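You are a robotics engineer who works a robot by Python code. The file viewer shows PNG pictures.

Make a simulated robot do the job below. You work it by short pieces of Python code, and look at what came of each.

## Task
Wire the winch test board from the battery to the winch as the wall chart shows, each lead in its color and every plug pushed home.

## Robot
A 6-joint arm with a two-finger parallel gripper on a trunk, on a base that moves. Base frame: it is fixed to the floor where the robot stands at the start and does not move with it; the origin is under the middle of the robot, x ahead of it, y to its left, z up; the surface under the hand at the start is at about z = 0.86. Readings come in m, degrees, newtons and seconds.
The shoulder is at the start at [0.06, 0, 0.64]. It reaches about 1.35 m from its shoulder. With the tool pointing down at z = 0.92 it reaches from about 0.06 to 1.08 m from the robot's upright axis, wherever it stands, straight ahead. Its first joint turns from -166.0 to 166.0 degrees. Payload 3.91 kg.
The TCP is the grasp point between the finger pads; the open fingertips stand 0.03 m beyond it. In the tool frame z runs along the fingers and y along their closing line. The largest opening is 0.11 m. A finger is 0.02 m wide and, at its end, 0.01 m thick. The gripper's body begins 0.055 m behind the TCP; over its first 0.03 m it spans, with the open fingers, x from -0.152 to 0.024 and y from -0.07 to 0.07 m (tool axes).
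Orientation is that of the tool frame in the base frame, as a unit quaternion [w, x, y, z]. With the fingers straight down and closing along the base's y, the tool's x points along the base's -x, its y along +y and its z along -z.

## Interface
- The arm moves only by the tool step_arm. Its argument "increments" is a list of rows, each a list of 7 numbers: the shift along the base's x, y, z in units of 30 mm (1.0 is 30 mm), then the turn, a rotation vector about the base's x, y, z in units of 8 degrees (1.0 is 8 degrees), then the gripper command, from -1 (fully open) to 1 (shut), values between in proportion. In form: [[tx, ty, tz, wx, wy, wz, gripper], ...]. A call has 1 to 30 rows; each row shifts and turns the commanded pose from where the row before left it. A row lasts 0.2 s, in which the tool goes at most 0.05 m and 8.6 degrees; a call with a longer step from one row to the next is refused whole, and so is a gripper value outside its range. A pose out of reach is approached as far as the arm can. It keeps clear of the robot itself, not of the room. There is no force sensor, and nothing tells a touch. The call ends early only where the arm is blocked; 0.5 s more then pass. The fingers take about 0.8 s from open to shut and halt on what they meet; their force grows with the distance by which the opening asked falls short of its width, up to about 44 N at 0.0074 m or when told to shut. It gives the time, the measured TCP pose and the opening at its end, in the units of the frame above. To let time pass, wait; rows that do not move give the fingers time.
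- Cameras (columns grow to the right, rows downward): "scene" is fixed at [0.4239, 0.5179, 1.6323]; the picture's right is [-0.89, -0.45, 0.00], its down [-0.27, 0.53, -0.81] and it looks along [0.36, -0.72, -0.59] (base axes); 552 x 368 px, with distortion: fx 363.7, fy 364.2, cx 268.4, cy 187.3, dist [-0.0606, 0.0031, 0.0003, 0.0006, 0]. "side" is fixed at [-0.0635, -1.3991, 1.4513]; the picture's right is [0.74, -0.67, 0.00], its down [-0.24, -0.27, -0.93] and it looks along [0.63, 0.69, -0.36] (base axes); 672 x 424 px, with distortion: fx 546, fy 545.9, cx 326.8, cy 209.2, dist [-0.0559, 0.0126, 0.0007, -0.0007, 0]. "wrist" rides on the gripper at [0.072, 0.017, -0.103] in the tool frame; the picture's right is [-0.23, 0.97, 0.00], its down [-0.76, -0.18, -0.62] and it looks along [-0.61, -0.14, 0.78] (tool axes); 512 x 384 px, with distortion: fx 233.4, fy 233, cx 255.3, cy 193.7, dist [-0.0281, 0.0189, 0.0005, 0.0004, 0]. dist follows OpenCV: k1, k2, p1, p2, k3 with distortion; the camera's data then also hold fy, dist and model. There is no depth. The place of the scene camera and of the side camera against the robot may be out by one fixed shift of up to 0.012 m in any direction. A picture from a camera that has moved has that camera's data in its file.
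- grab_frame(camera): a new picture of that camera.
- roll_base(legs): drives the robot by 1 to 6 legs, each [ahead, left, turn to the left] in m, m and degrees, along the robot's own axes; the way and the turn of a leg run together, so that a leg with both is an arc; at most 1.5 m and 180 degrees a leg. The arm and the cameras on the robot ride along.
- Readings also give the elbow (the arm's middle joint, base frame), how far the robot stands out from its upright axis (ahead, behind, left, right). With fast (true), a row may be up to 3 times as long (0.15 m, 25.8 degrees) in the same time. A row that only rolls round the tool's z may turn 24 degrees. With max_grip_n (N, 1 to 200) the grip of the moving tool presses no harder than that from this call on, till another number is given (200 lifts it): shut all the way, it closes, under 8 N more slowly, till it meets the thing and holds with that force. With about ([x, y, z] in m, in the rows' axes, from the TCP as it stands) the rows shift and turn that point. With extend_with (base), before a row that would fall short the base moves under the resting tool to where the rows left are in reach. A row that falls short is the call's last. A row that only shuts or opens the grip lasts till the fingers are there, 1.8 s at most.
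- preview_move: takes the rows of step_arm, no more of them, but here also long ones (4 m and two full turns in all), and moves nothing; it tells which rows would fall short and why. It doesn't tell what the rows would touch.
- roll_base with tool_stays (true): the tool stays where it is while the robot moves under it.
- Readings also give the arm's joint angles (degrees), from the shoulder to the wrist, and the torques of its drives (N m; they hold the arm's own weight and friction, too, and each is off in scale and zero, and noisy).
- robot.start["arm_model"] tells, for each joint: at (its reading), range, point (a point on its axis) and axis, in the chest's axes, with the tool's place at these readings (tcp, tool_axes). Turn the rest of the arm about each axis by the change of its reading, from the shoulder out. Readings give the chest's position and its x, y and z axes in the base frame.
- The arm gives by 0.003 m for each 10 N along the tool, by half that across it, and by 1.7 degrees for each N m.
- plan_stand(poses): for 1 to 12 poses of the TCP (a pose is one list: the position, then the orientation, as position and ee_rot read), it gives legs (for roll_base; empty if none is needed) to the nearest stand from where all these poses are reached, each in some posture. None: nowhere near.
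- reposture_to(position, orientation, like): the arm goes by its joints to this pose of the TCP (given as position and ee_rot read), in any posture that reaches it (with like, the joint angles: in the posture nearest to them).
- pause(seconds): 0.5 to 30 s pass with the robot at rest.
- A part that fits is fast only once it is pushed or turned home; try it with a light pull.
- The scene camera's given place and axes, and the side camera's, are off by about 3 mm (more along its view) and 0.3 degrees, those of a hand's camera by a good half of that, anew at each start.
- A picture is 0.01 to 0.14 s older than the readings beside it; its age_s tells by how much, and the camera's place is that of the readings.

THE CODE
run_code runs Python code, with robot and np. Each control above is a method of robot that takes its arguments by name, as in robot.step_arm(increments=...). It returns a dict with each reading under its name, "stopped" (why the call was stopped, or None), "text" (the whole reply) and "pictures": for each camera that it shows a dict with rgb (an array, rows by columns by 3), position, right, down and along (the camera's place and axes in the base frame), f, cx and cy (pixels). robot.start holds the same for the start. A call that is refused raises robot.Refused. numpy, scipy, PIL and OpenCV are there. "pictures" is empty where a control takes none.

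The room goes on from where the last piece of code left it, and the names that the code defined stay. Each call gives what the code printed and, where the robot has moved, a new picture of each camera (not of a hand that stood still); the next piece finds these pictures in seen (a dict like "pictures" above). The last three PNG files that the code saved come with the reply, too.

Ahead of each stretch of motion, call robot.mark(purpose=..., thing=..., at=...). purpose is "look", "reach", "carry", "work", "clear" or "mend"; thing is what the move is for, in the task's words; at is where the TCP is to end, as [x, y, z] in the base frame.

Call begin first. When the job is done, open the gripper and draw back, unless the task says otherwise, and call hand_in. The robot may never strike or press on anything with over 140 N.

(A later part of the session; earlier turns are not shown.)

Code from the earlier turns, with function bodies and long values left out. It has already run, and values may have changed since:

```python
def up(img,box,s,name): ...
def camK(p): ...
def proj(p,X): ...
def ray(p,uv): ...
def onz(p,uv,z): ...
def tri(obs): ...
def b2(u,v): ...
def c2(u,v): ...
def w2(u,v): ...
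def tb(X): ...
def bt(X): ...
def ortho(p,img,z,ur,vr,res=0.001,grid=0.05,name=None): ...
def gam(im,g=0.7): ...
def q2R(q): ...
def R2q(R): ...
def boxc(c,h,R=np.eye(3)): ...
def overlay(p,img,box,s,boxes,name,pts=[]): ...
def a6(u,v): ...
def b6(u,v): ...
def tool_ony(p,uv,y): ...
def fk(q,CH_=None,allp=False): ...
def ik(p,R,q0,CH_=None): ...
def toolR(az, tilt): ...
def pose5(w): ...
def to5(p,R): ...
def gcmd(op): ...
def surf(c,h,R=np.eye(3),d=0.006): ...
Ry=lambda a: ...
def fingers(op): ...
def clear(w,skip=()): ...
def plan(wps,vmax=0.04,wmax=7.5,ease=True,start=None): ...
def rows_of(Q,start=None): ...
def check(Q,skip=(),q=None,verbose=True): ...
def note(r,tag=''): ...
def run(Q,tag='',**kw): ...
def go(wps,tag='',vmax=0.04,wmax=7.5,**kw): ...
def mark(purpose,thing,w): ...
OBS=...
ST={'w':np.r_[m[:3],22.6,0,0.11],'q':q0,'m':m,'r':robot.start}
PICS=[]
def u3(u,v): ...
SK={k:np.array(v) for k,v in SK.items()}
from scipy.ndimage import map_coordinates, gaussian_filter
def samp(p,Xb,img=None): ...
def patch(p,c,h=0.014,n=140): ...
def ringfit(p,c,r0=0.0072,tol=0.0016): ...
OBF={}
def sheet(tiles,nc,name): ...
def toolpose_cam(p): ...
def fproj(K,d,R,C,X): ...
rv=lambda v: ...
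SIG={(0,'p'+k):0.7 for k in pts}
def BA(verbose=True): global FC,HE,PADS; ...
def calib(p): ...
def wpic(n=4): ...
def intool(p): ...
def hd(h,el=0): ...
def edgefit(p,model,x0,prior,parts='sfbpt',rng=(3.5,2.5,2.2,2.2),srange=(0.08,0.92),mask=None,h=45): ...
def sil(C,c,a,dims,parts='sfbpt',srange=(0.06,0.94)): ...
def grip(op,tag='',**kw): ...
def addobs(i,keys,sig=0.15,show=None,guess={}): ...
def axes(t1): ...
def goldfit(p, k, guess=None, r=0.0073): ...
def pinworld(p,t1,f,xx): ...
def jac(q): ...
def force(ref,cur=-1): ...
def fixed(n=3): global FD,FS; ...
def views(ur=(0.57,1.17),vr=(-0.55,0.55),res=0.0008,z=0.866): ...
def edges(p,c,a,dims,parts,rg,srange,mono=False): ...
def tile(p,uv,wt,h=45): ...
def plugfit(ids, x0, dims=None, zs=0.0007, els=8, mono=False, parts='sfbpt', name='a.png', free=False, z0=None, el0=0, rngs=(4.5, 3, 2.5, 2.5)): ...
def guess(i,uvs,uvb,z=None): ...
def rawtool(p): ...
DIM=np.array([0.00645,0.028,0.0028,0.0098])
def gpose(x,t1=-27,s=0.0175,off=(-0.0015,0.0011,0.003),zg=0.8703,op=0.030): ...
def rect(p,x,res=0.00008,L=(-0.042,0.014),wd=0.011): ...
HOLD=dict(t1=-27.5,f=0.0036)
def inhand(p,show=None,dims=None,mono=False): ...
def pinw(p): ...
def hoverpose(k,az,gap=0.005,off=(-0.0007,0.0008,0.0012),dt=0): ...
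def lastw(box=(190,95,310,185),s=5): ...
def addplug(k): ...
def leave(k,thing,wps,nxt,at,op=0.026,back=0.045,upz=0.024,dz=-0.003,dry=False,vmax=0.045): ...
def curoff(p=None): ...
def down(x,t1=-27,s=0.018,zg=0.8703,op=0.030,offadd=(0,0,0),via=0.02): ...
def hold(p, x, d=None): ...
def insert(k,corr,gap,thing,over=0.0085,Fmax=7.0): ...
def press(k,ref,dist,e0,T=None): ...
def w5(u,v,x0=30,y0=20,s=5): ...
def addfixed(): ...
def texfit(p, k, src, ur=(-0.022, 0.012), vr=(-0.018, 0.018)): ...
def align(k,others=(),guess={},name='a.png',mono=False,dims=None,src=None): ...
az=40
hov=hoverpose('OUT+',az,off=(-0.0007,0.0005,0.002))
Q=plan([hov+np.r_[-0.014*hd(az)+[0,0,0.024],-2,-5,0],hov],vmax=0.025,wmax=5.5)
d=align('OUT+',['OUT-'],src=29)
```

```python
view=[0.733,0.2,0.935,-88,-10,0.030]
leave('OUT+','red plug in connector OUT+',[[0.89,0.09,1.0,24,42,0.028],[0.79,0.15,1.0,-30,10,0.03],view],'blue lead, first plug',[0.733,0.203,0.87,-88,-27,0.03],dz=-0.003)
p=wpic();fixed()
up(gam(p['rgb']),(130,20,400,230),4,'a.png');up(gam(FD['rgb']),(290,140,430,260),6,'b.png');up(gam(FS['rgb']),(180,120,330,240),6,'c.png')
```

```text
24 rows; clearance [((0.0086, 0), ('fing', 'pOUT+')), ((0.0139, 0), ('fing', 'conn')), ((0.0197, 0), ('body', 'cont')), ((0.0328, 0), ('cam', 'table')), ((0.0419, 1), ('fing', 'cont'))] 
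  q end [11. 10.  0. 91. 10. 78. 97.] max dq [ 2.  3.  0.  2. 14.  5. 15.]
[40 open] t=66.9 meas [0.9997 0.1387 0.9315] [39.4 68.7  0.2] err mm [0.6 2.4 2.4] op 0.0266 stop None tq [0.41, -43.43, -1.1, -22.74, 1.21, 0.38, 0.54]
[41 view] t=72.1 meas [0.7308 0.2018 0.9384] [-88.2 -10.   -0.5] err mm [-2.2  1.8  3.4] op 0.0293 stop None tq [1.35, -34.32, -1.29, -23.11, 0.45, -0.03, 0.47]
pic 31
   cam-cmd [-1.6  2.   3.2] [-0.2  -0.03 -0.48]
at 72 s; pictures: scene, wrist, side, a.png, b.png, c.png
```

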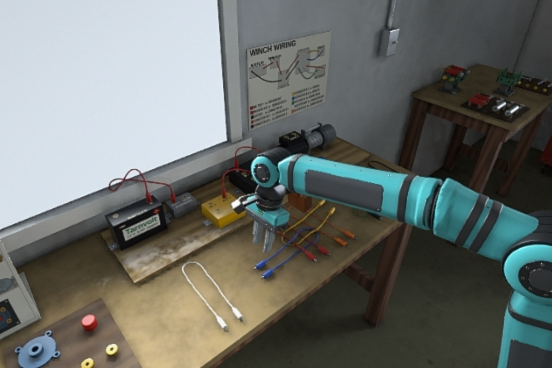

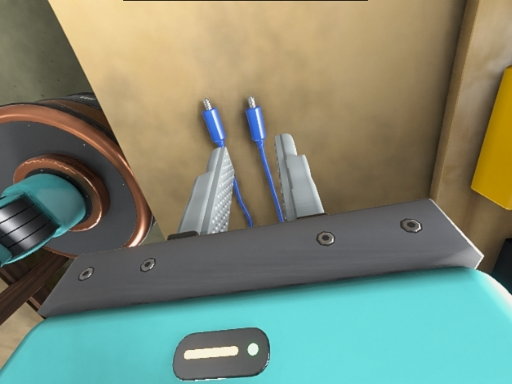

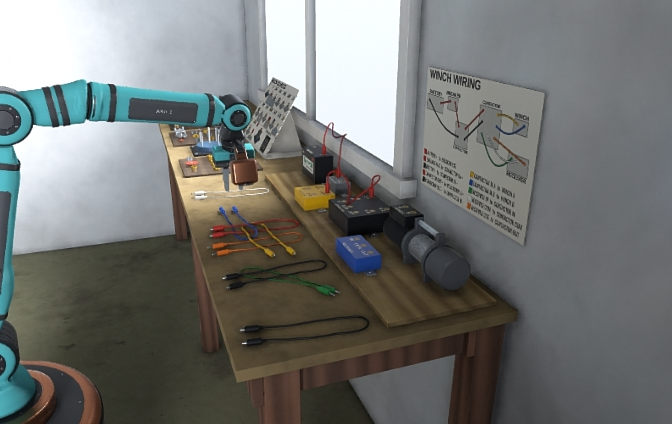

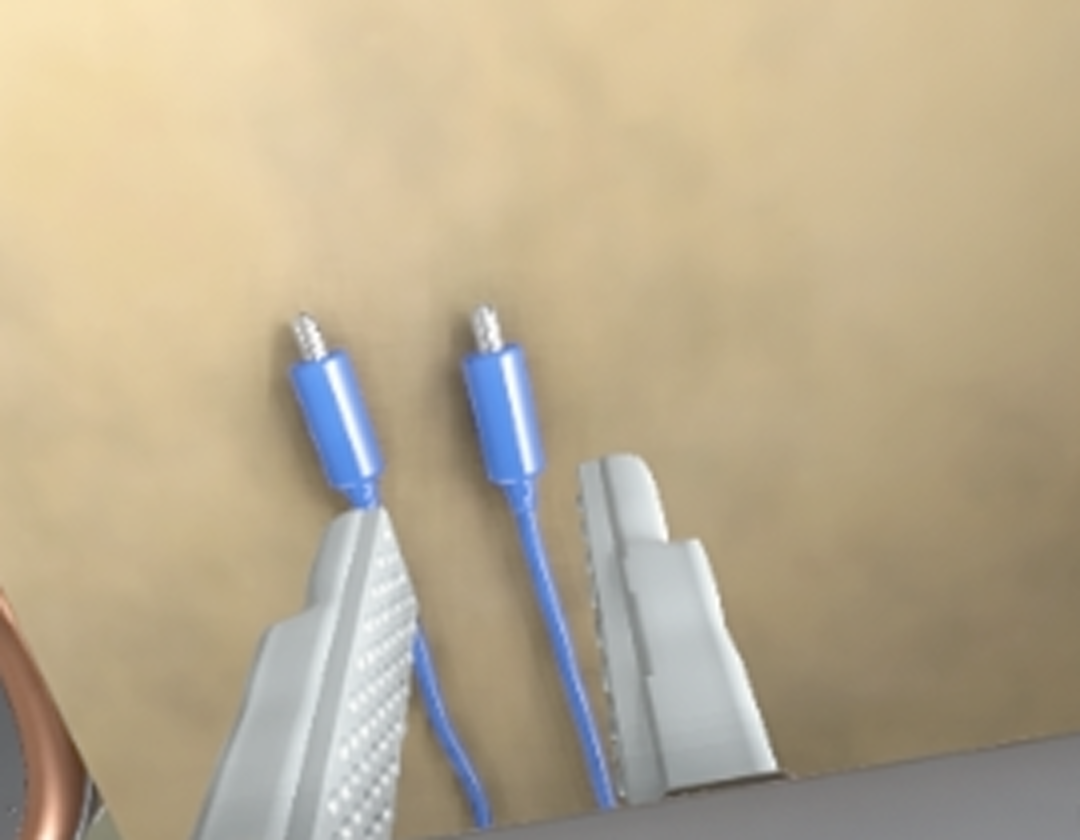

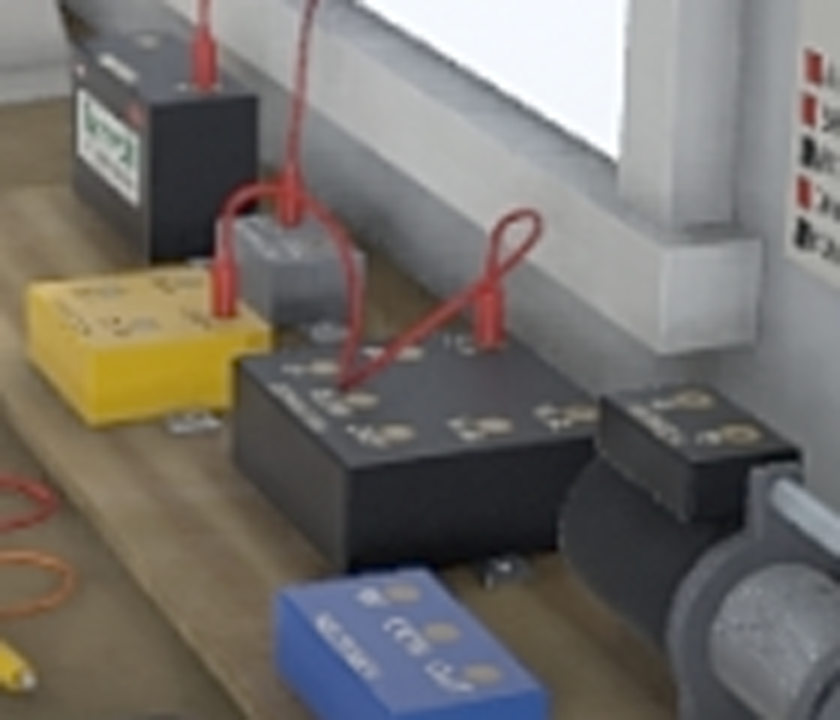

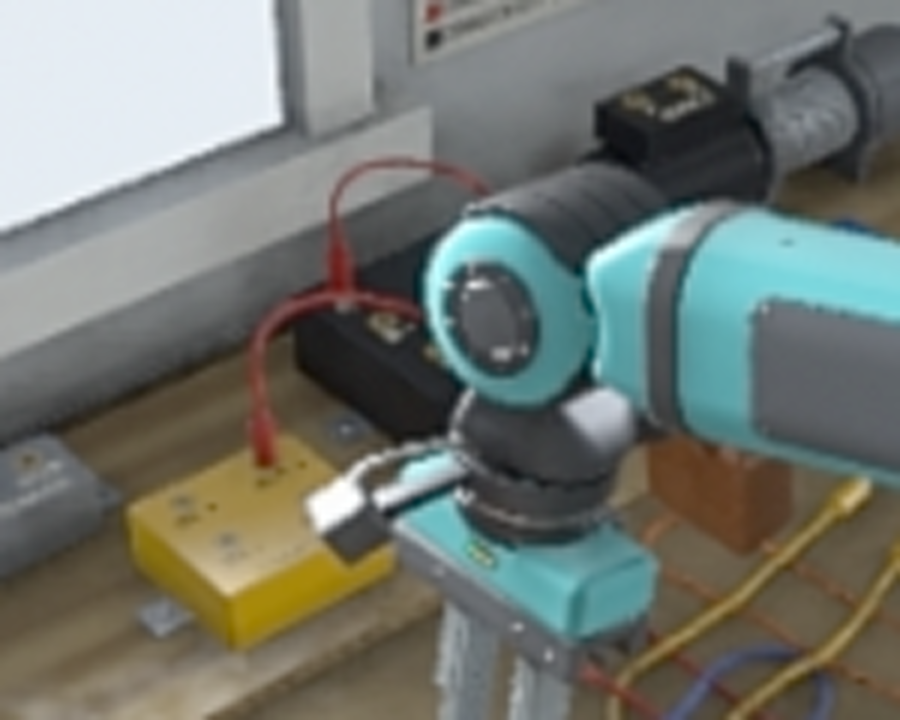

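```python
x,_=plugfit([31],guess(31,(130+492/4,20+352/4),(130+517/4,20+478/4)),els=0.3,name=None)
p=down(x,op=0.027)
x,dd=plugfit([31,32],x,els=0.3);hold(p,x,dd[1])
sheet([rect(PICS[31],x+np.r_[dd[0],0,0]),rect(PICS[32],x+np.r_[dd[1],0,0])],2,'b.png')
```

```text
plug [0.731  0.2214 0.8657] head 91.3 el -0.0 sd [0.5 0.5 0.8 0.3 0.3] dims [ 6.56 27.07  2.9   9.57] d [-0.   0.  -0.2] res 0.06
grasp cmd [  0.7331   0.2014   0.8671 -88.6907 -27.       0.027 ]
5 rows; clearance [((-0.0019, 4), ('fing', 'table')), ((0.0182, 4), ('brk', 'table')), ((0.0674, 4), ('body', 'table')), ((0.0905, 4), ('neck', 'table')), ((0.1241, 2), ('body', 'board'))] 
  q end [16. 11.  0. 99. 29. 70. 85.] max dq [2. 0. 0. 2. 5. 2. 4.]
[42 at] t=73.5 meas [0.731  0.2021 0.8713] [-88.5 -27.1  -0.2] err mm [-2.1  0.7  4.3] op 0.0274 stop None tq [0.53, -34.96, -0.19, -23.0, 0.85, -0.01, 0.54]
pic 32
   cam-cmd [-1.6  0.8  4.3] [ 0.26 -0.01 -0.24]
plug [0.731  0.2219 0.8661] head 91.1 el -0.1 sd [0.4 0.5 0.7 0.2 0.3] dims [ 6.51 27.65  2.82  9.41] d [ 0.  -0.3 -0.9 -0.   0.3  1.6] res 0.09
hold t1 -27.1 f 3.6 s 20.0 y 0.1 yaw 0.5
at 74 s; pictures: scene, wrist, side, a.png, b.png
```

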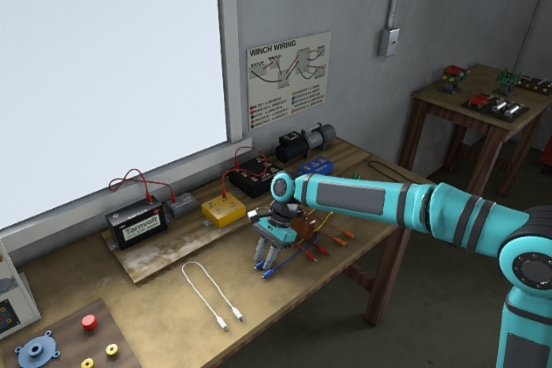

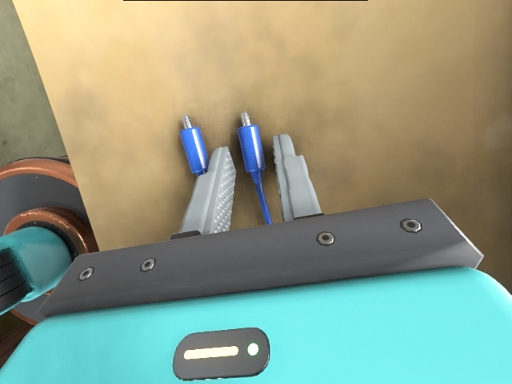

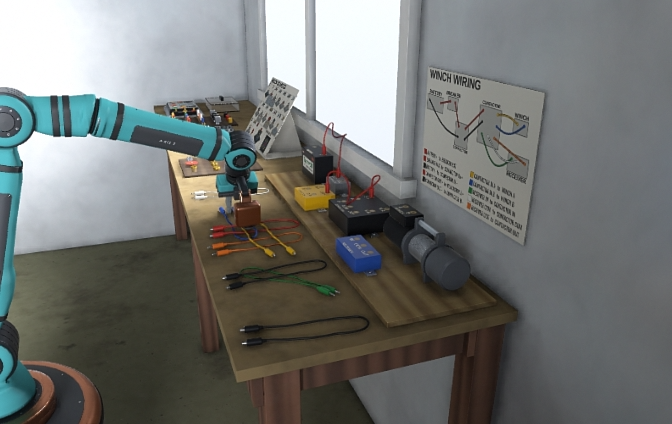

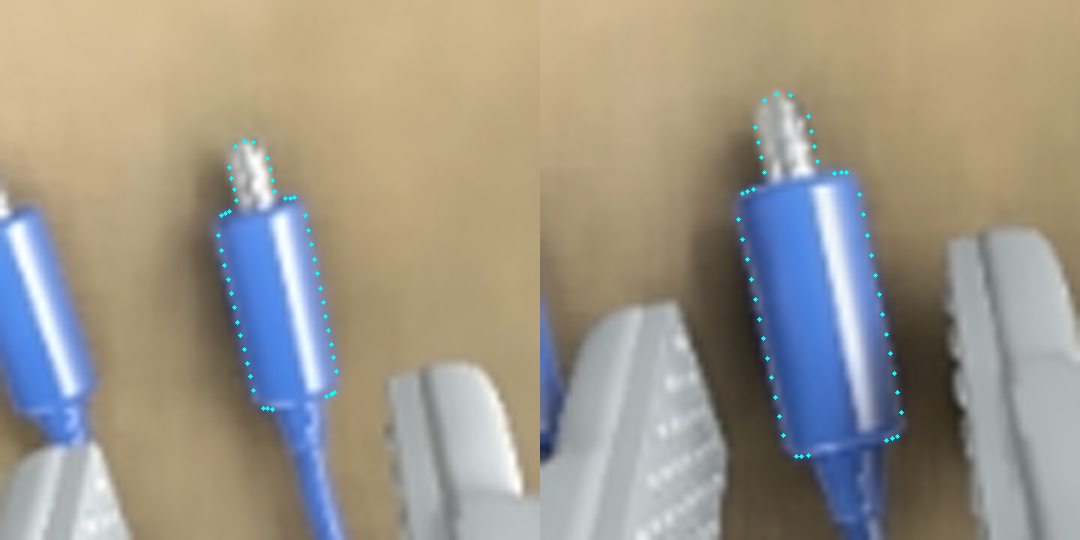

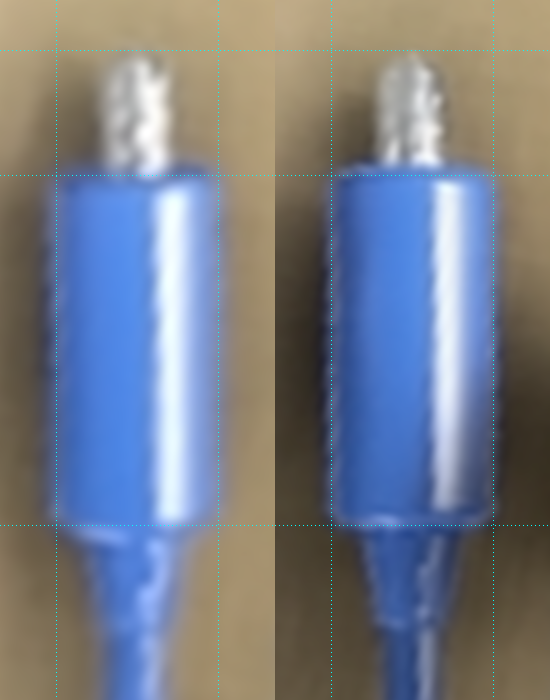

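```python
grip(0,'close');HOLD.update(f=0.005)
half=[0.90,-0.13,0.985,-22,34,0]
Q1=plan([[0.738,0.185,0.925,-84,-18,0],[0.80,0.05,0.975,-52,8,0],half],vmax=0.03);qs=check(Q1)
mark('carry','blue lead plug to winch B',hoverpose('wB',-14)-[0,0,0.015,0,0,0])
run(Q1,'pullB');p=wpic();views((0.57,1.1),(-0.4,0.3),0.0006)
```

```text
[43 close] t=74.1 meas [0.731  0.2023 0.8715] [-88.4 -27.   -0.4] err mm [-2.   0.9  4.5] op 0.0113 stop None tq [0.95, -33.18, -1.86, -22.41, 0.85, -0.07, 0.44]
16 rows; clearance [((0.0115, 0), ('fing', 'table')), ((0.036, 0), ('brk', 'table')), ((0.0779, 15), ('fing', 'recv')), ((0.0824, 0), ('body', 'table')), ((0.0853, 15), ('fing', 'cont'))] 
  q end [ 31.  14.   0.  84. -10.  49.  18.] max dq [2. 1. 0. 4. 6. 5. 6.]
[44 pullB] t=77.9 meas [ 0.9004 -0.1292  0.9865] [-22.5  33.6  -0. ] err mm [0.4 0.8 1.5] op 0.0113 stop None tq [0.77, -38.85, -0.94, -24.04, 0.17, -1.05, 0.47]
pic 33
   cam-cmd [-0.3  1.4  1.8] [-0.48 -0.33 -0.08]
at 78 s; pictures: scene, wrist, side, a.png, b.png
```

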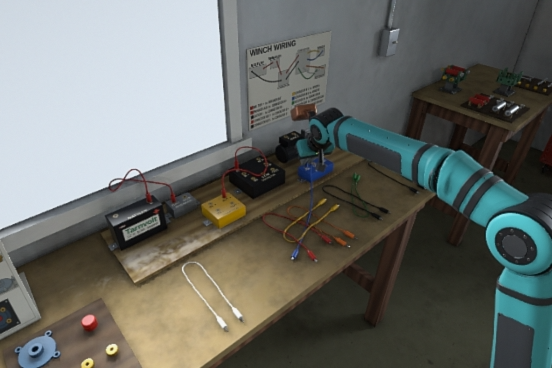

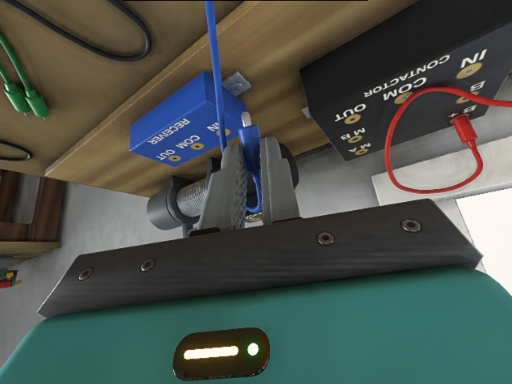

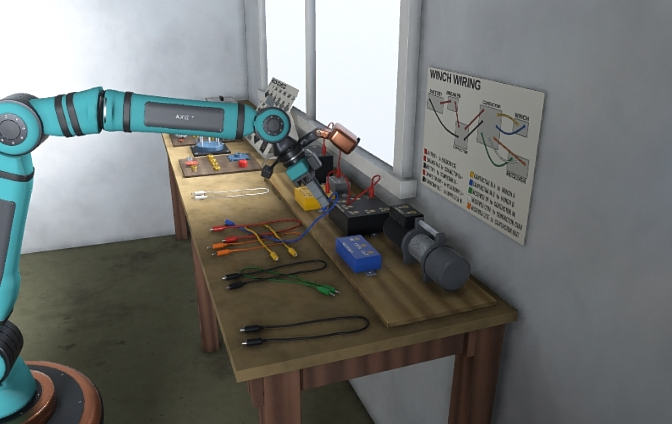

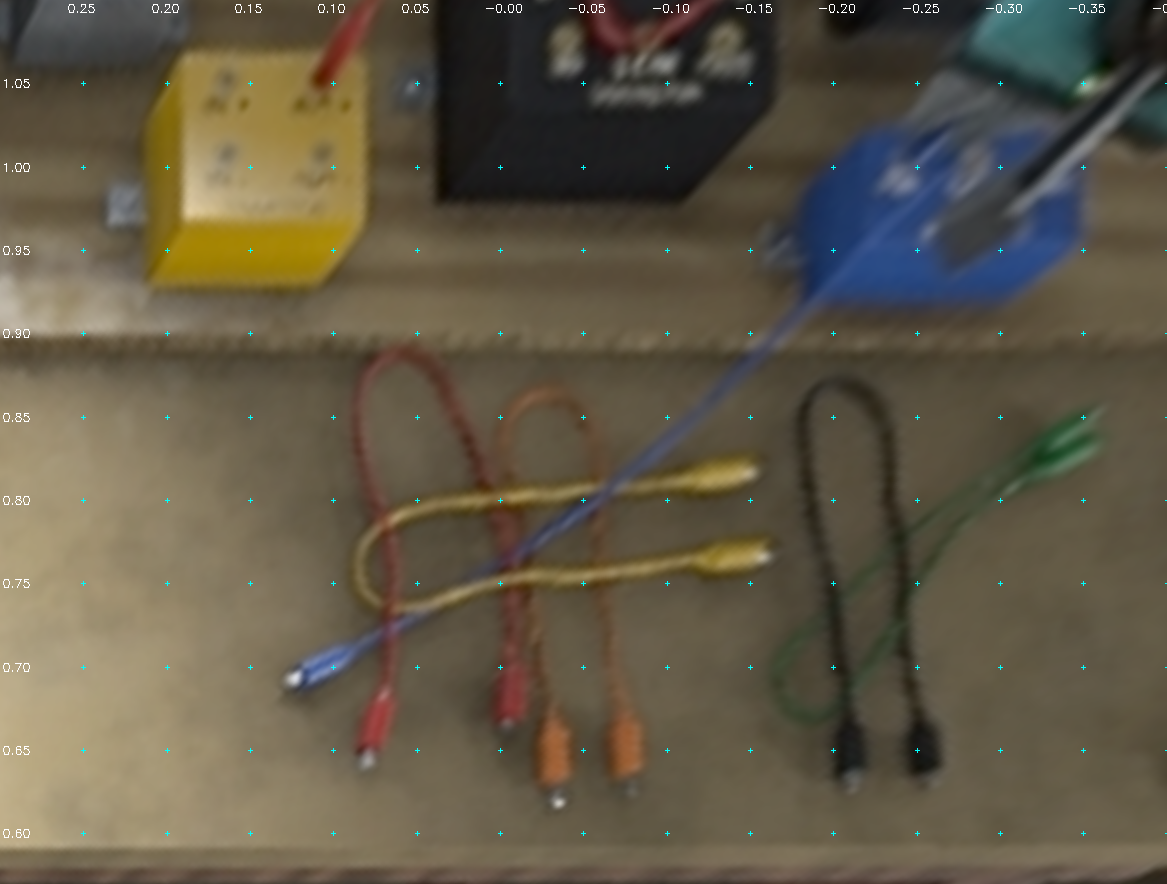

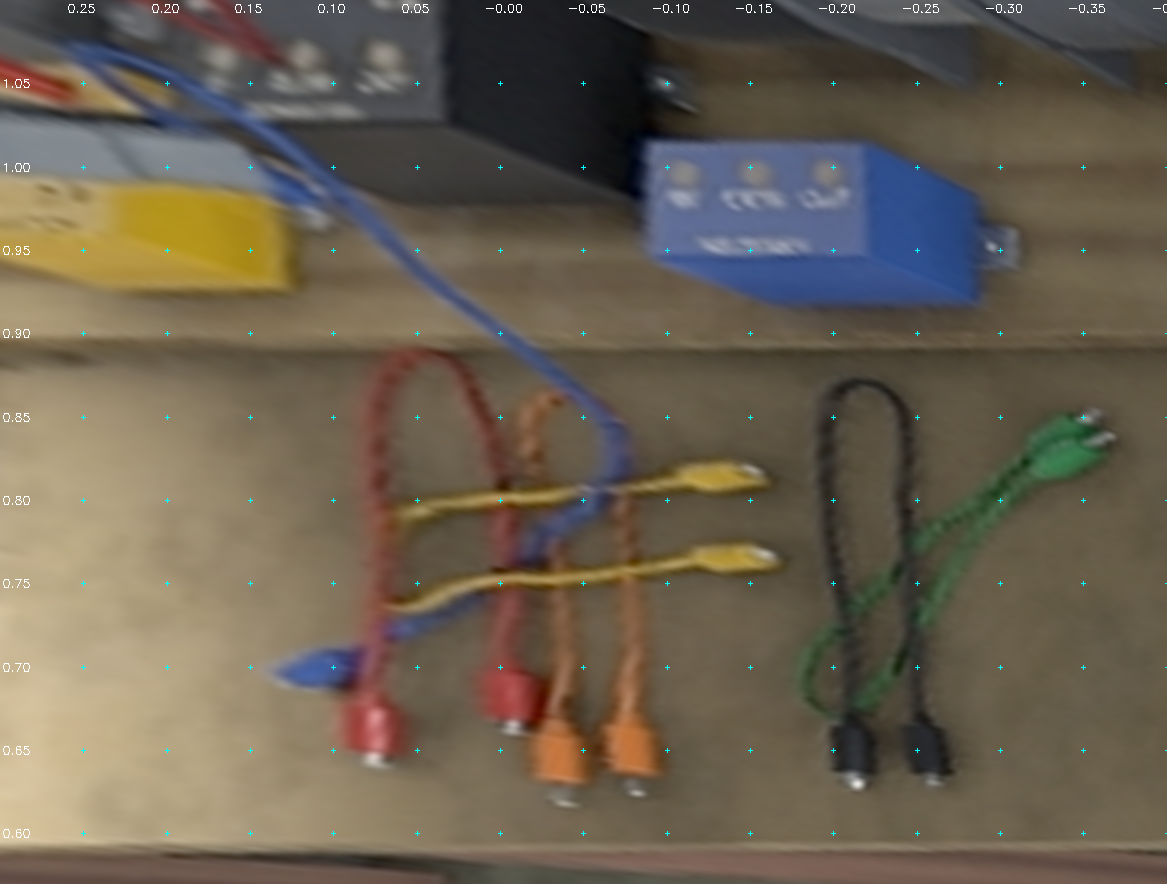

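```python
addobs(33,['rIN','rCOM','rOUT','cOUT','MB','MA'],guess={'rCOM':(197,146.5),'rOUT':(174,158)},show='c.png') if False else None
mid=[1.015,-0.232,1.05,-12,46,0]
Q1=plan([[0.965,-0.195,1.025,-16,42,0],mid],vmax=0.025);qs=check(Q1)
hov=hoverpose('wB',-10);check(plan([hov,hov-[0,0,0.015,0,0,0]],start=mid),q=qs[-1])
run(Q1,'midwB');p=wpic();views((0.57,1.1),(-0.4,0.3),0.0006)
up(gam(p['rgb'][::-1,::-1]),(0,60,512,384),3,'c.png')
```

```text
9 rows; clearance [((0.0673, 8), ('fing', 'wbox')), ((0.0735, 8), ('fing', 'wbar')), ((0.0775, 0), ('fing', 'recv')), ((0.0825, 6), ('fing', 'winch')), ((0.0863, 0), ('fing', 'cont'))] 
  q end [38. 24.  0. 66.  4. 44. -5.] max dq [1. 2. 0. 3. 2. 1. 3.]
5 rows; clearance [((0.0026, 4), ('fing', 'wbar')), ((0.0083, 4), ('fing', 'wbox')), ((0.0323, 4), ('fing', 'winch')), ((0.0541, 4), ('body', 'wbox')), ((0.1079, 1), ('brk', 'wall'))] 
  q end [ 38.  26.   0.  74.  17.  18. -19.] max dq [0. 1. 0. 3. 5. 8. 5.]
[45 midwB] t=80.8 meas [ 1.015  -0.2308  1.052 ] [-12.4  45.7  -0.1] err mm [-0.   1.2  2. ] op 0.0113 stop None tq [1.73, -48.25, -1.2, -24.03, 0.35, -1.18, 0.49]
pic 34
   cam-cmd [-0.6  1.2  1.4] [-0.44 -0.29 -0.18]
at 81 s; pictures: scene, wrist, side, a.png, b.png, c.png
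```

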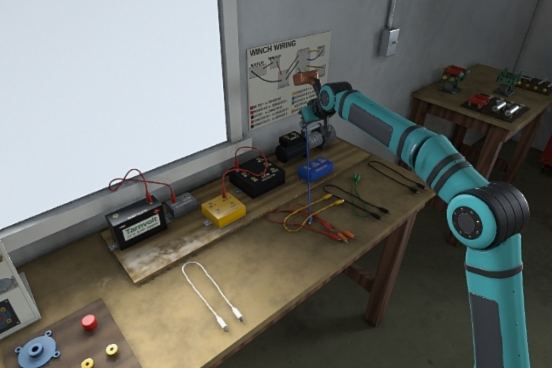

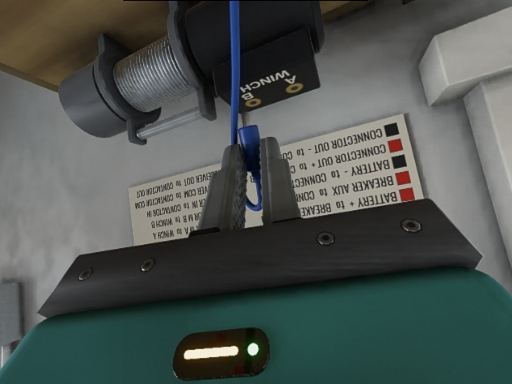

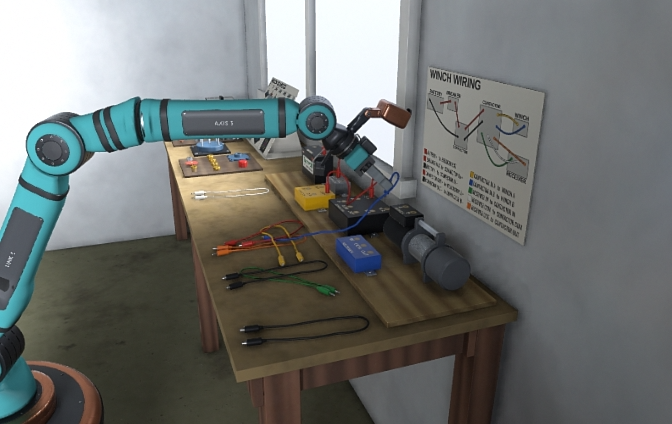

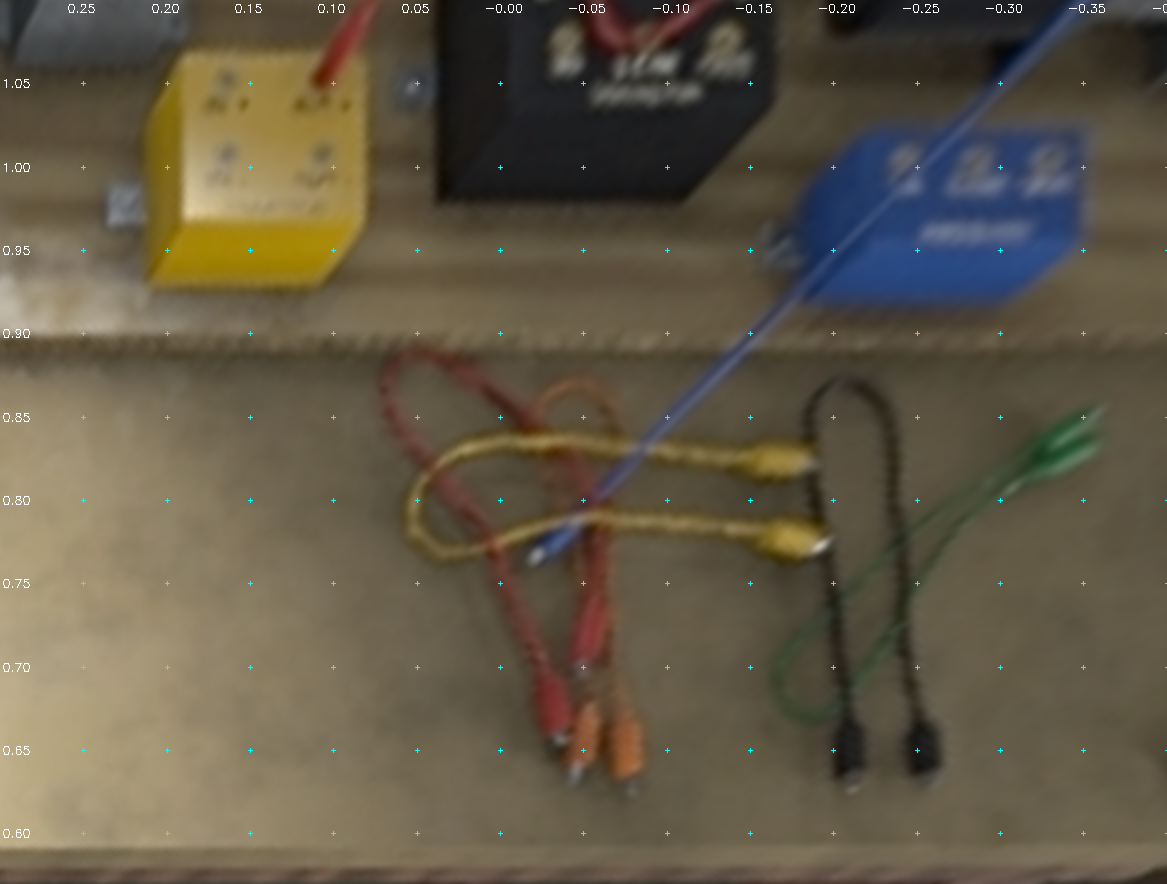

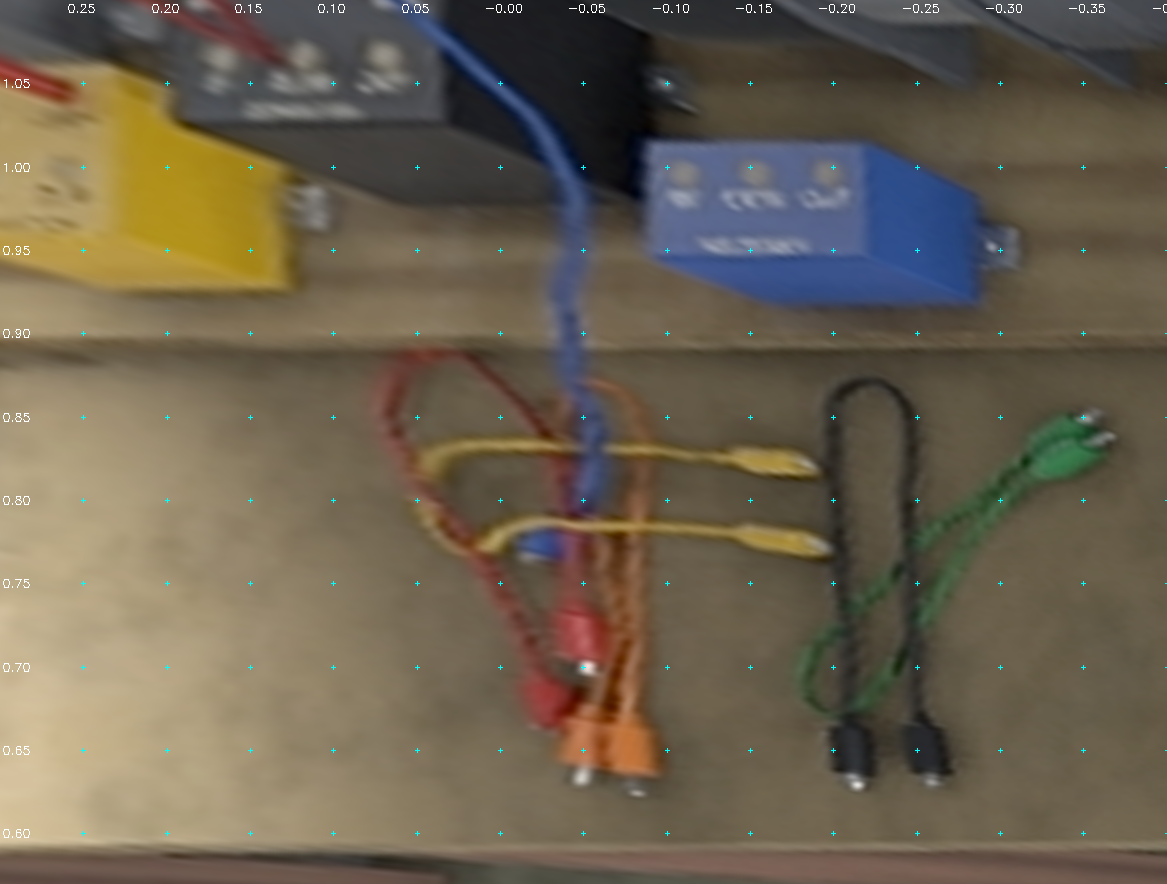

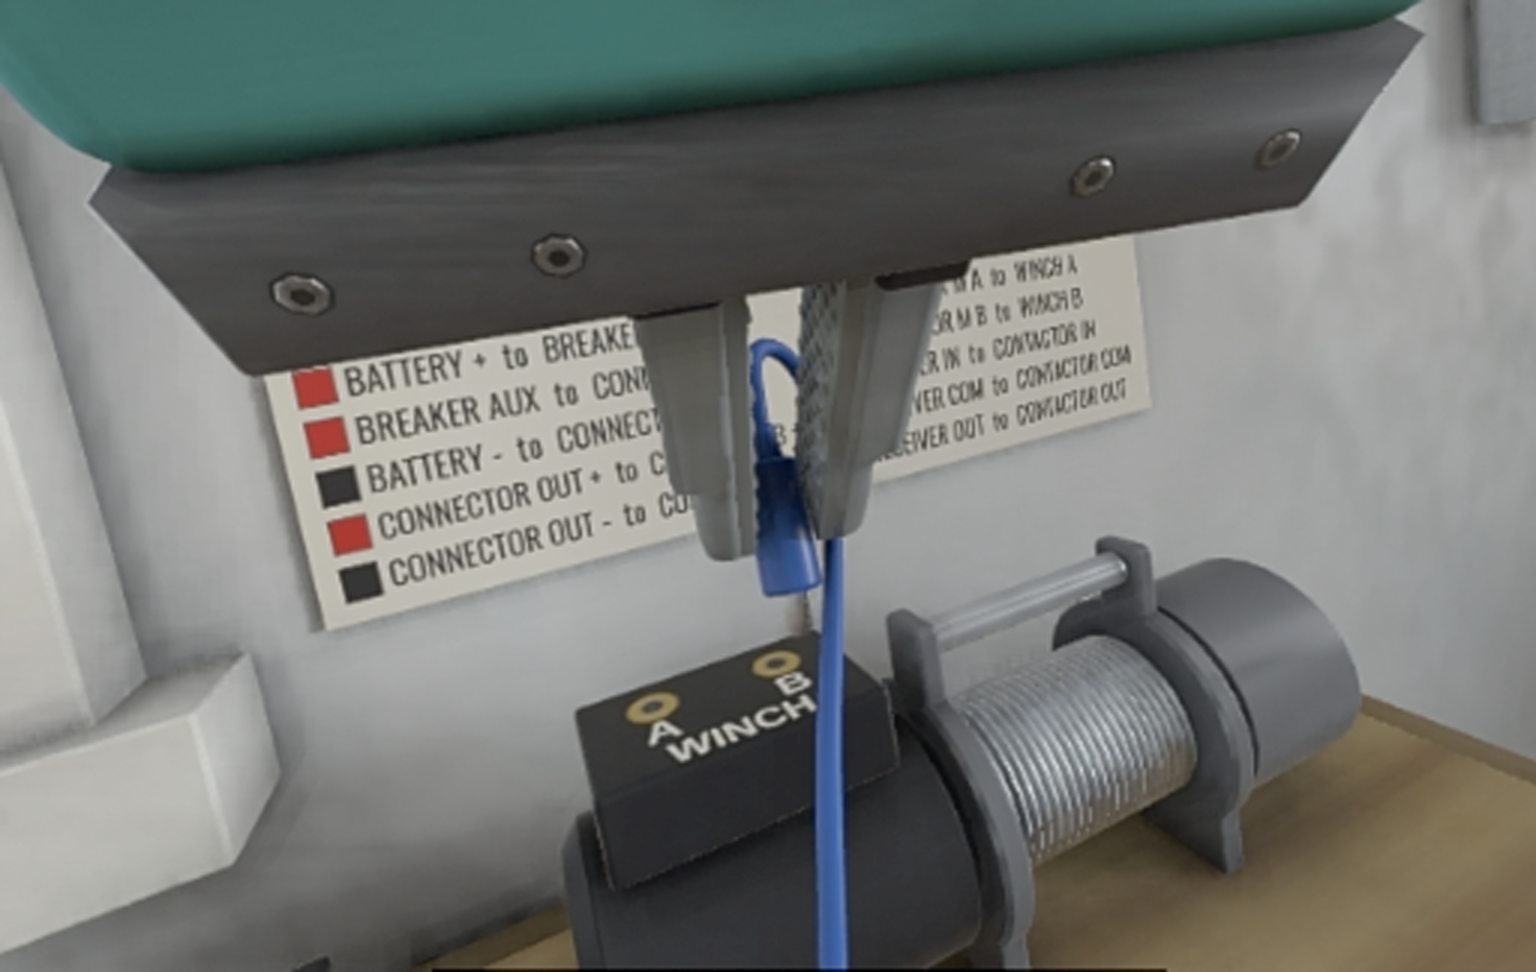

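```python
addobs(34,['wA','wB'],show='c.png');BA(False);print(SK['wB'],SK['wA'])
def fl(u,v): return (511-((u+.5)/3-.5),383-(60+(v+.5)/3-.5))
X,r=tri([(PICS[34],fl(910,612)),(Sc,b2(853,80)),(Dc,c2(957,352))]);print('post',tb(X),r)
OBS['wbar']=([1.06,-0.36,0.87],[1.095,tb(X)[1]+0.005,tb(X)[2]+0.002])
inhand(PICS[34])
hi=[1.055,-0.243,1.11,-36,56,0]
Q1=plan([hi],vmax=0.022,wmax=6);qs=check(Q1)
hov=hoverpose('wB',-48);check(plan([hov,hov-[0,0,0.015,0,0,0]],start=hi),q=qs[-1])
run(Q1,'hiwB');views((0.57,1.1),(-0.4,0.3),0.0006)
```

```text
34 wA d mm [0.8 0.2 0. ] r 7.46 e 0.08
34 wB d mm [1.  0.1 0. ] r 7.39 e 0.1
[ 1.0798 -0.2455  0.9801] [ 1.0798 -0.2053  0.9801]
post [ 1.0737 -0.2911  0.9837] [array([ 1. , -1.1]), array([ 0.3, -0.2]), array([ 0.2, -0.1])]
in hand s 19.7 y -0.4
6 rows; clearance [((0.0707, 0), ('fing', 'wbox')), ((0.0852, 0), ('fing', 'wbar')), ((0.0903, 5), ('brk', 'wall')), ((0.0907, 0), ('fing', 'winch')), ((0.0971, 5), ('fing', 'wall'))] 
  q end [ 33.  28.   0.  57. -30.  46.  37.] max dq [ 1.  1.  0.  2.  8.  2. 10.]
5 rows; clearance [((0.0082, 4), ('fing', 'wbox')), ((0.0309, 4), ('fing', 'wbar')), ((0.0322, 4), ('fing', 'winch')), ((0.0388, 4), ('body', 'wbox')), ((0.0483, 3), ('body', 'sill'))] 
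  q end [ 30.  31.   0.  66. -58.  43.  70.] max dq [ 1.  1.  0.  3. 10.  1. 12.]
[46 hiwB] t=82.7 meas [ 1.054  -0.2425  1.1115] [-36.3  56.3  -0.2] err mm [-1.   0.5  1.5] op 0.0113 stop None tq [0.43, -51.5, -1.06, -24.12, -0.27, -1.29, 0.44]
at 83 s; pictures: scene, wrist, side, c.png, a.png, b.png
```

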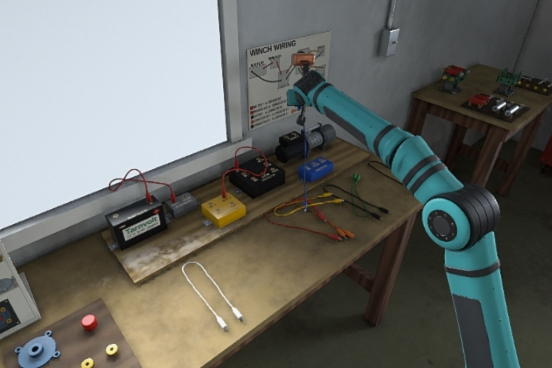

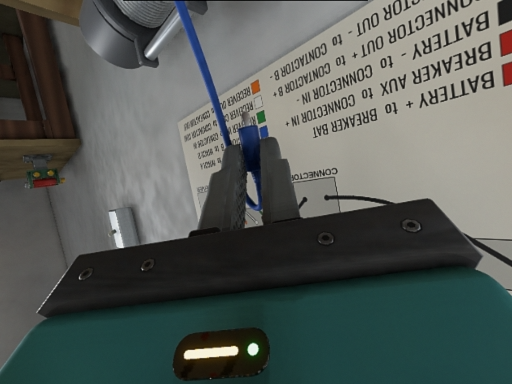

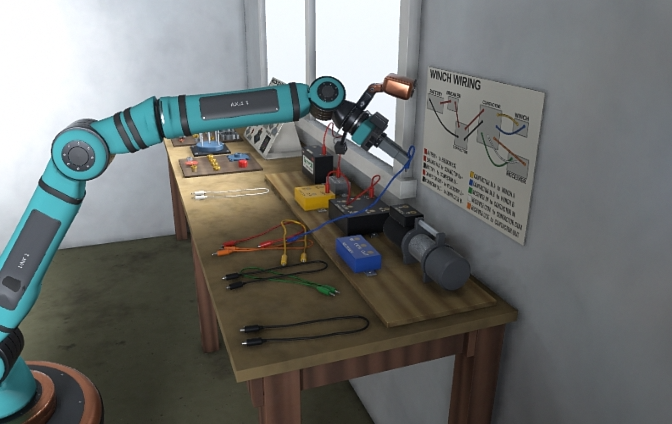

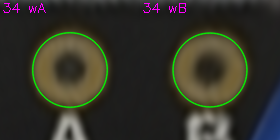

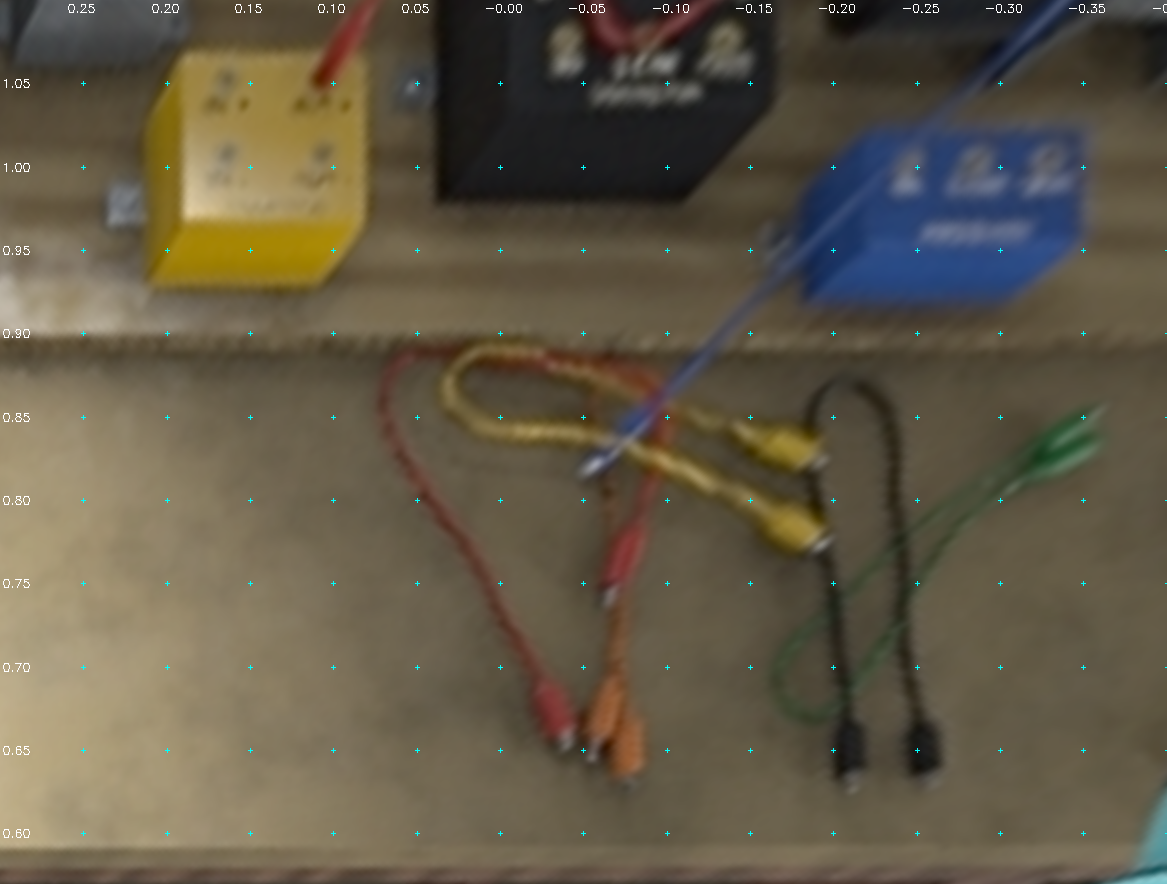

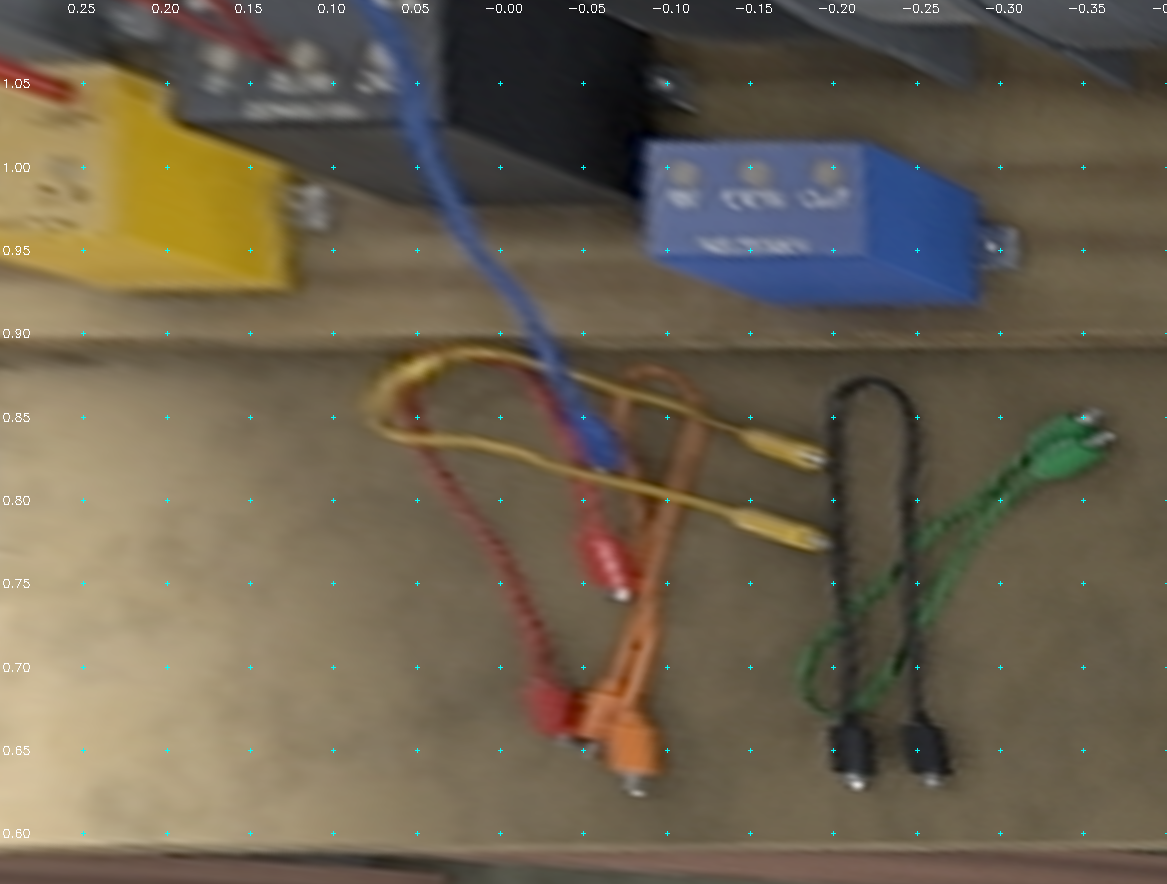

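```python
fixed(6)
up(gam(FD['rgb']),(240,205,340,275),12,'a.png');up(gam(FS['rgb']),(255,175,365,250),11,'b.png')
```

```text
at 83 s; pictures: a.png, b.png
```

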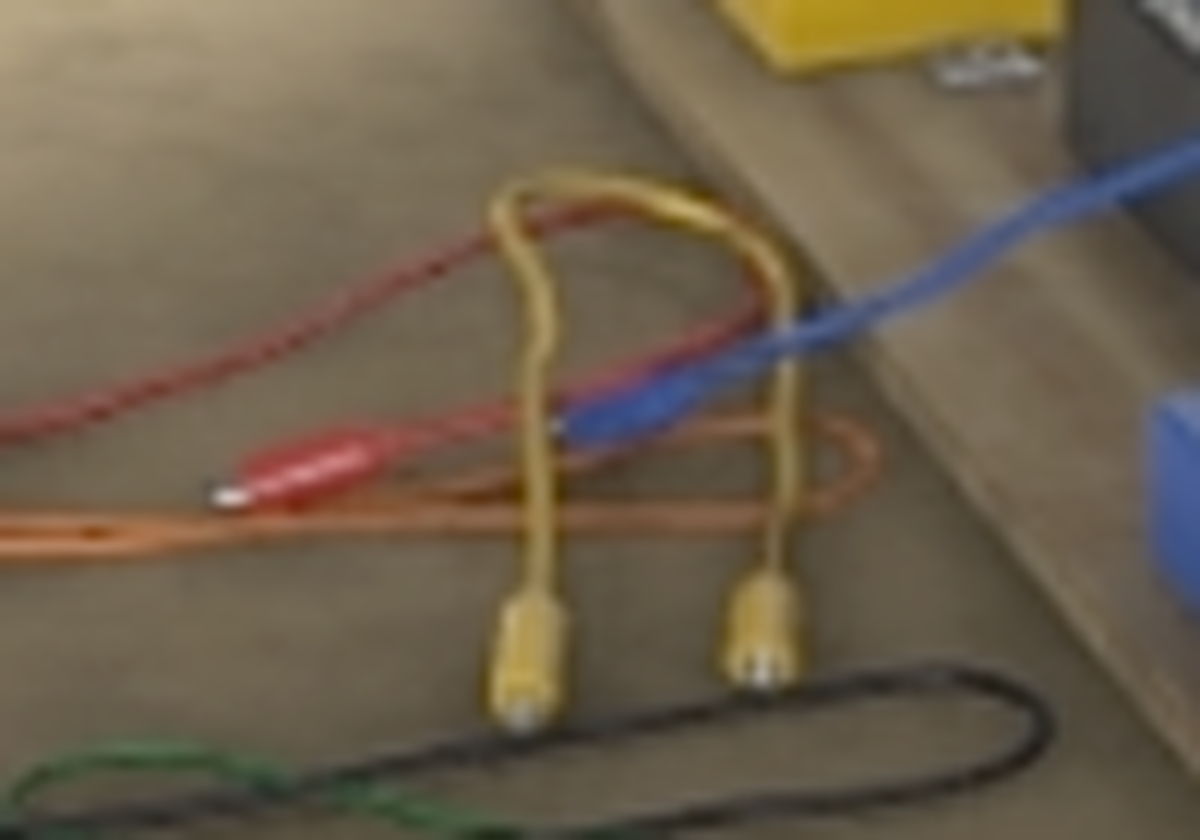

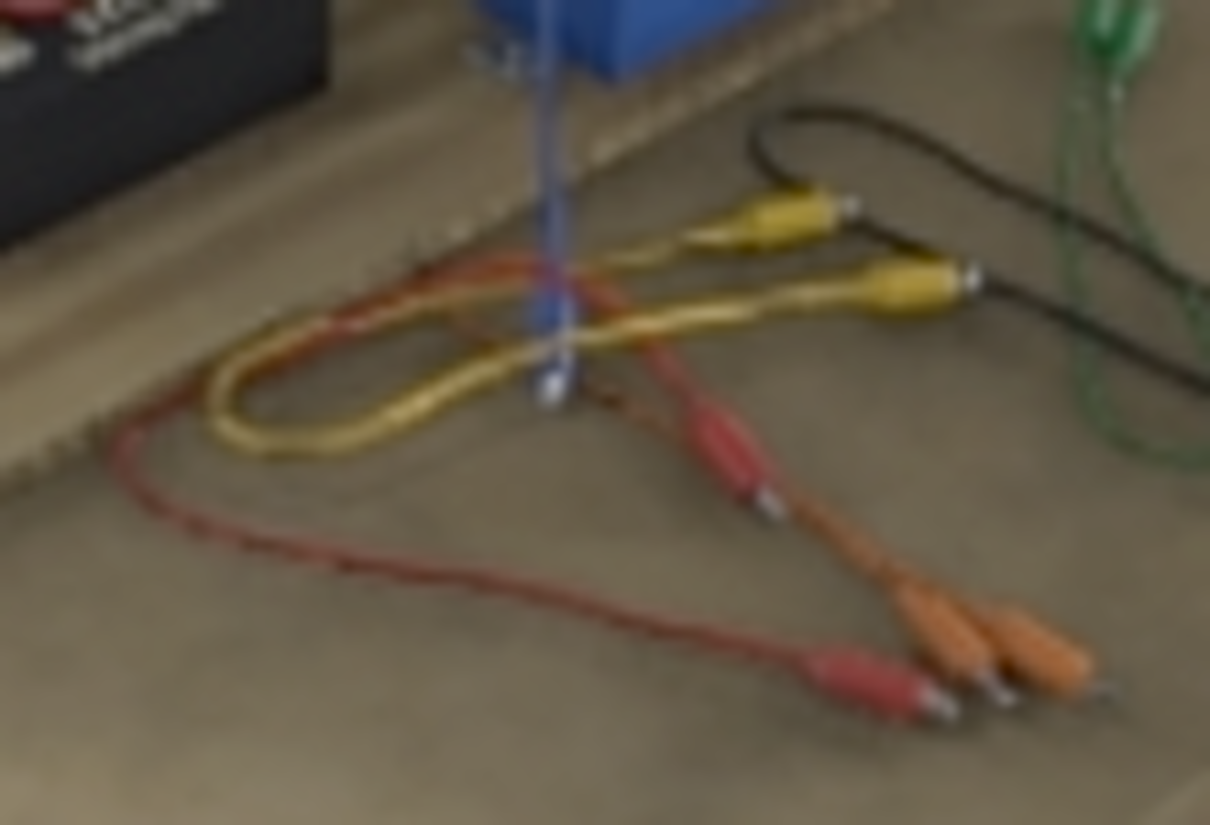

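```python
hi2=[1.055,-0.275,1.165,-42,58,0]
Q1=plan([hi2],vmax=0.035,wmax=6);qs=check(Q1)
run(Q1,'hi2');fixed(4)
up(gam(FD['rgb']),(240,195,350,275),11,'a.png');up(gam(FS['rgb']),(255,165,365,250),11,'b.png')
```

```text
4 rows; clearance [((0.0906, 0), ('brk', 'wall')), ((0.0965, 3), ('fing', 'wall')), ((0.1045, 0), ('body', 'frame')), ((0.1091, 3), ('body', 'wall'))] 
  q end [ 34.  31.   0.  46. -33.  53.  39.] max dq [0. 1. 0. 4. 1. 3. 1.]
[47 hi2] t=84.6 meas [ 1.0538 -0.2735  1.1661] [-42.2  57.7  -0.1] err mm [-1.2  1.5  1.1] op 0.0113 stop None tq [1.85, -55.35, -0.73, -23.98, -0.2, -1.11, 0.51]
at 85 s; pictures: scene, wrist, side, a.png, b.png
```

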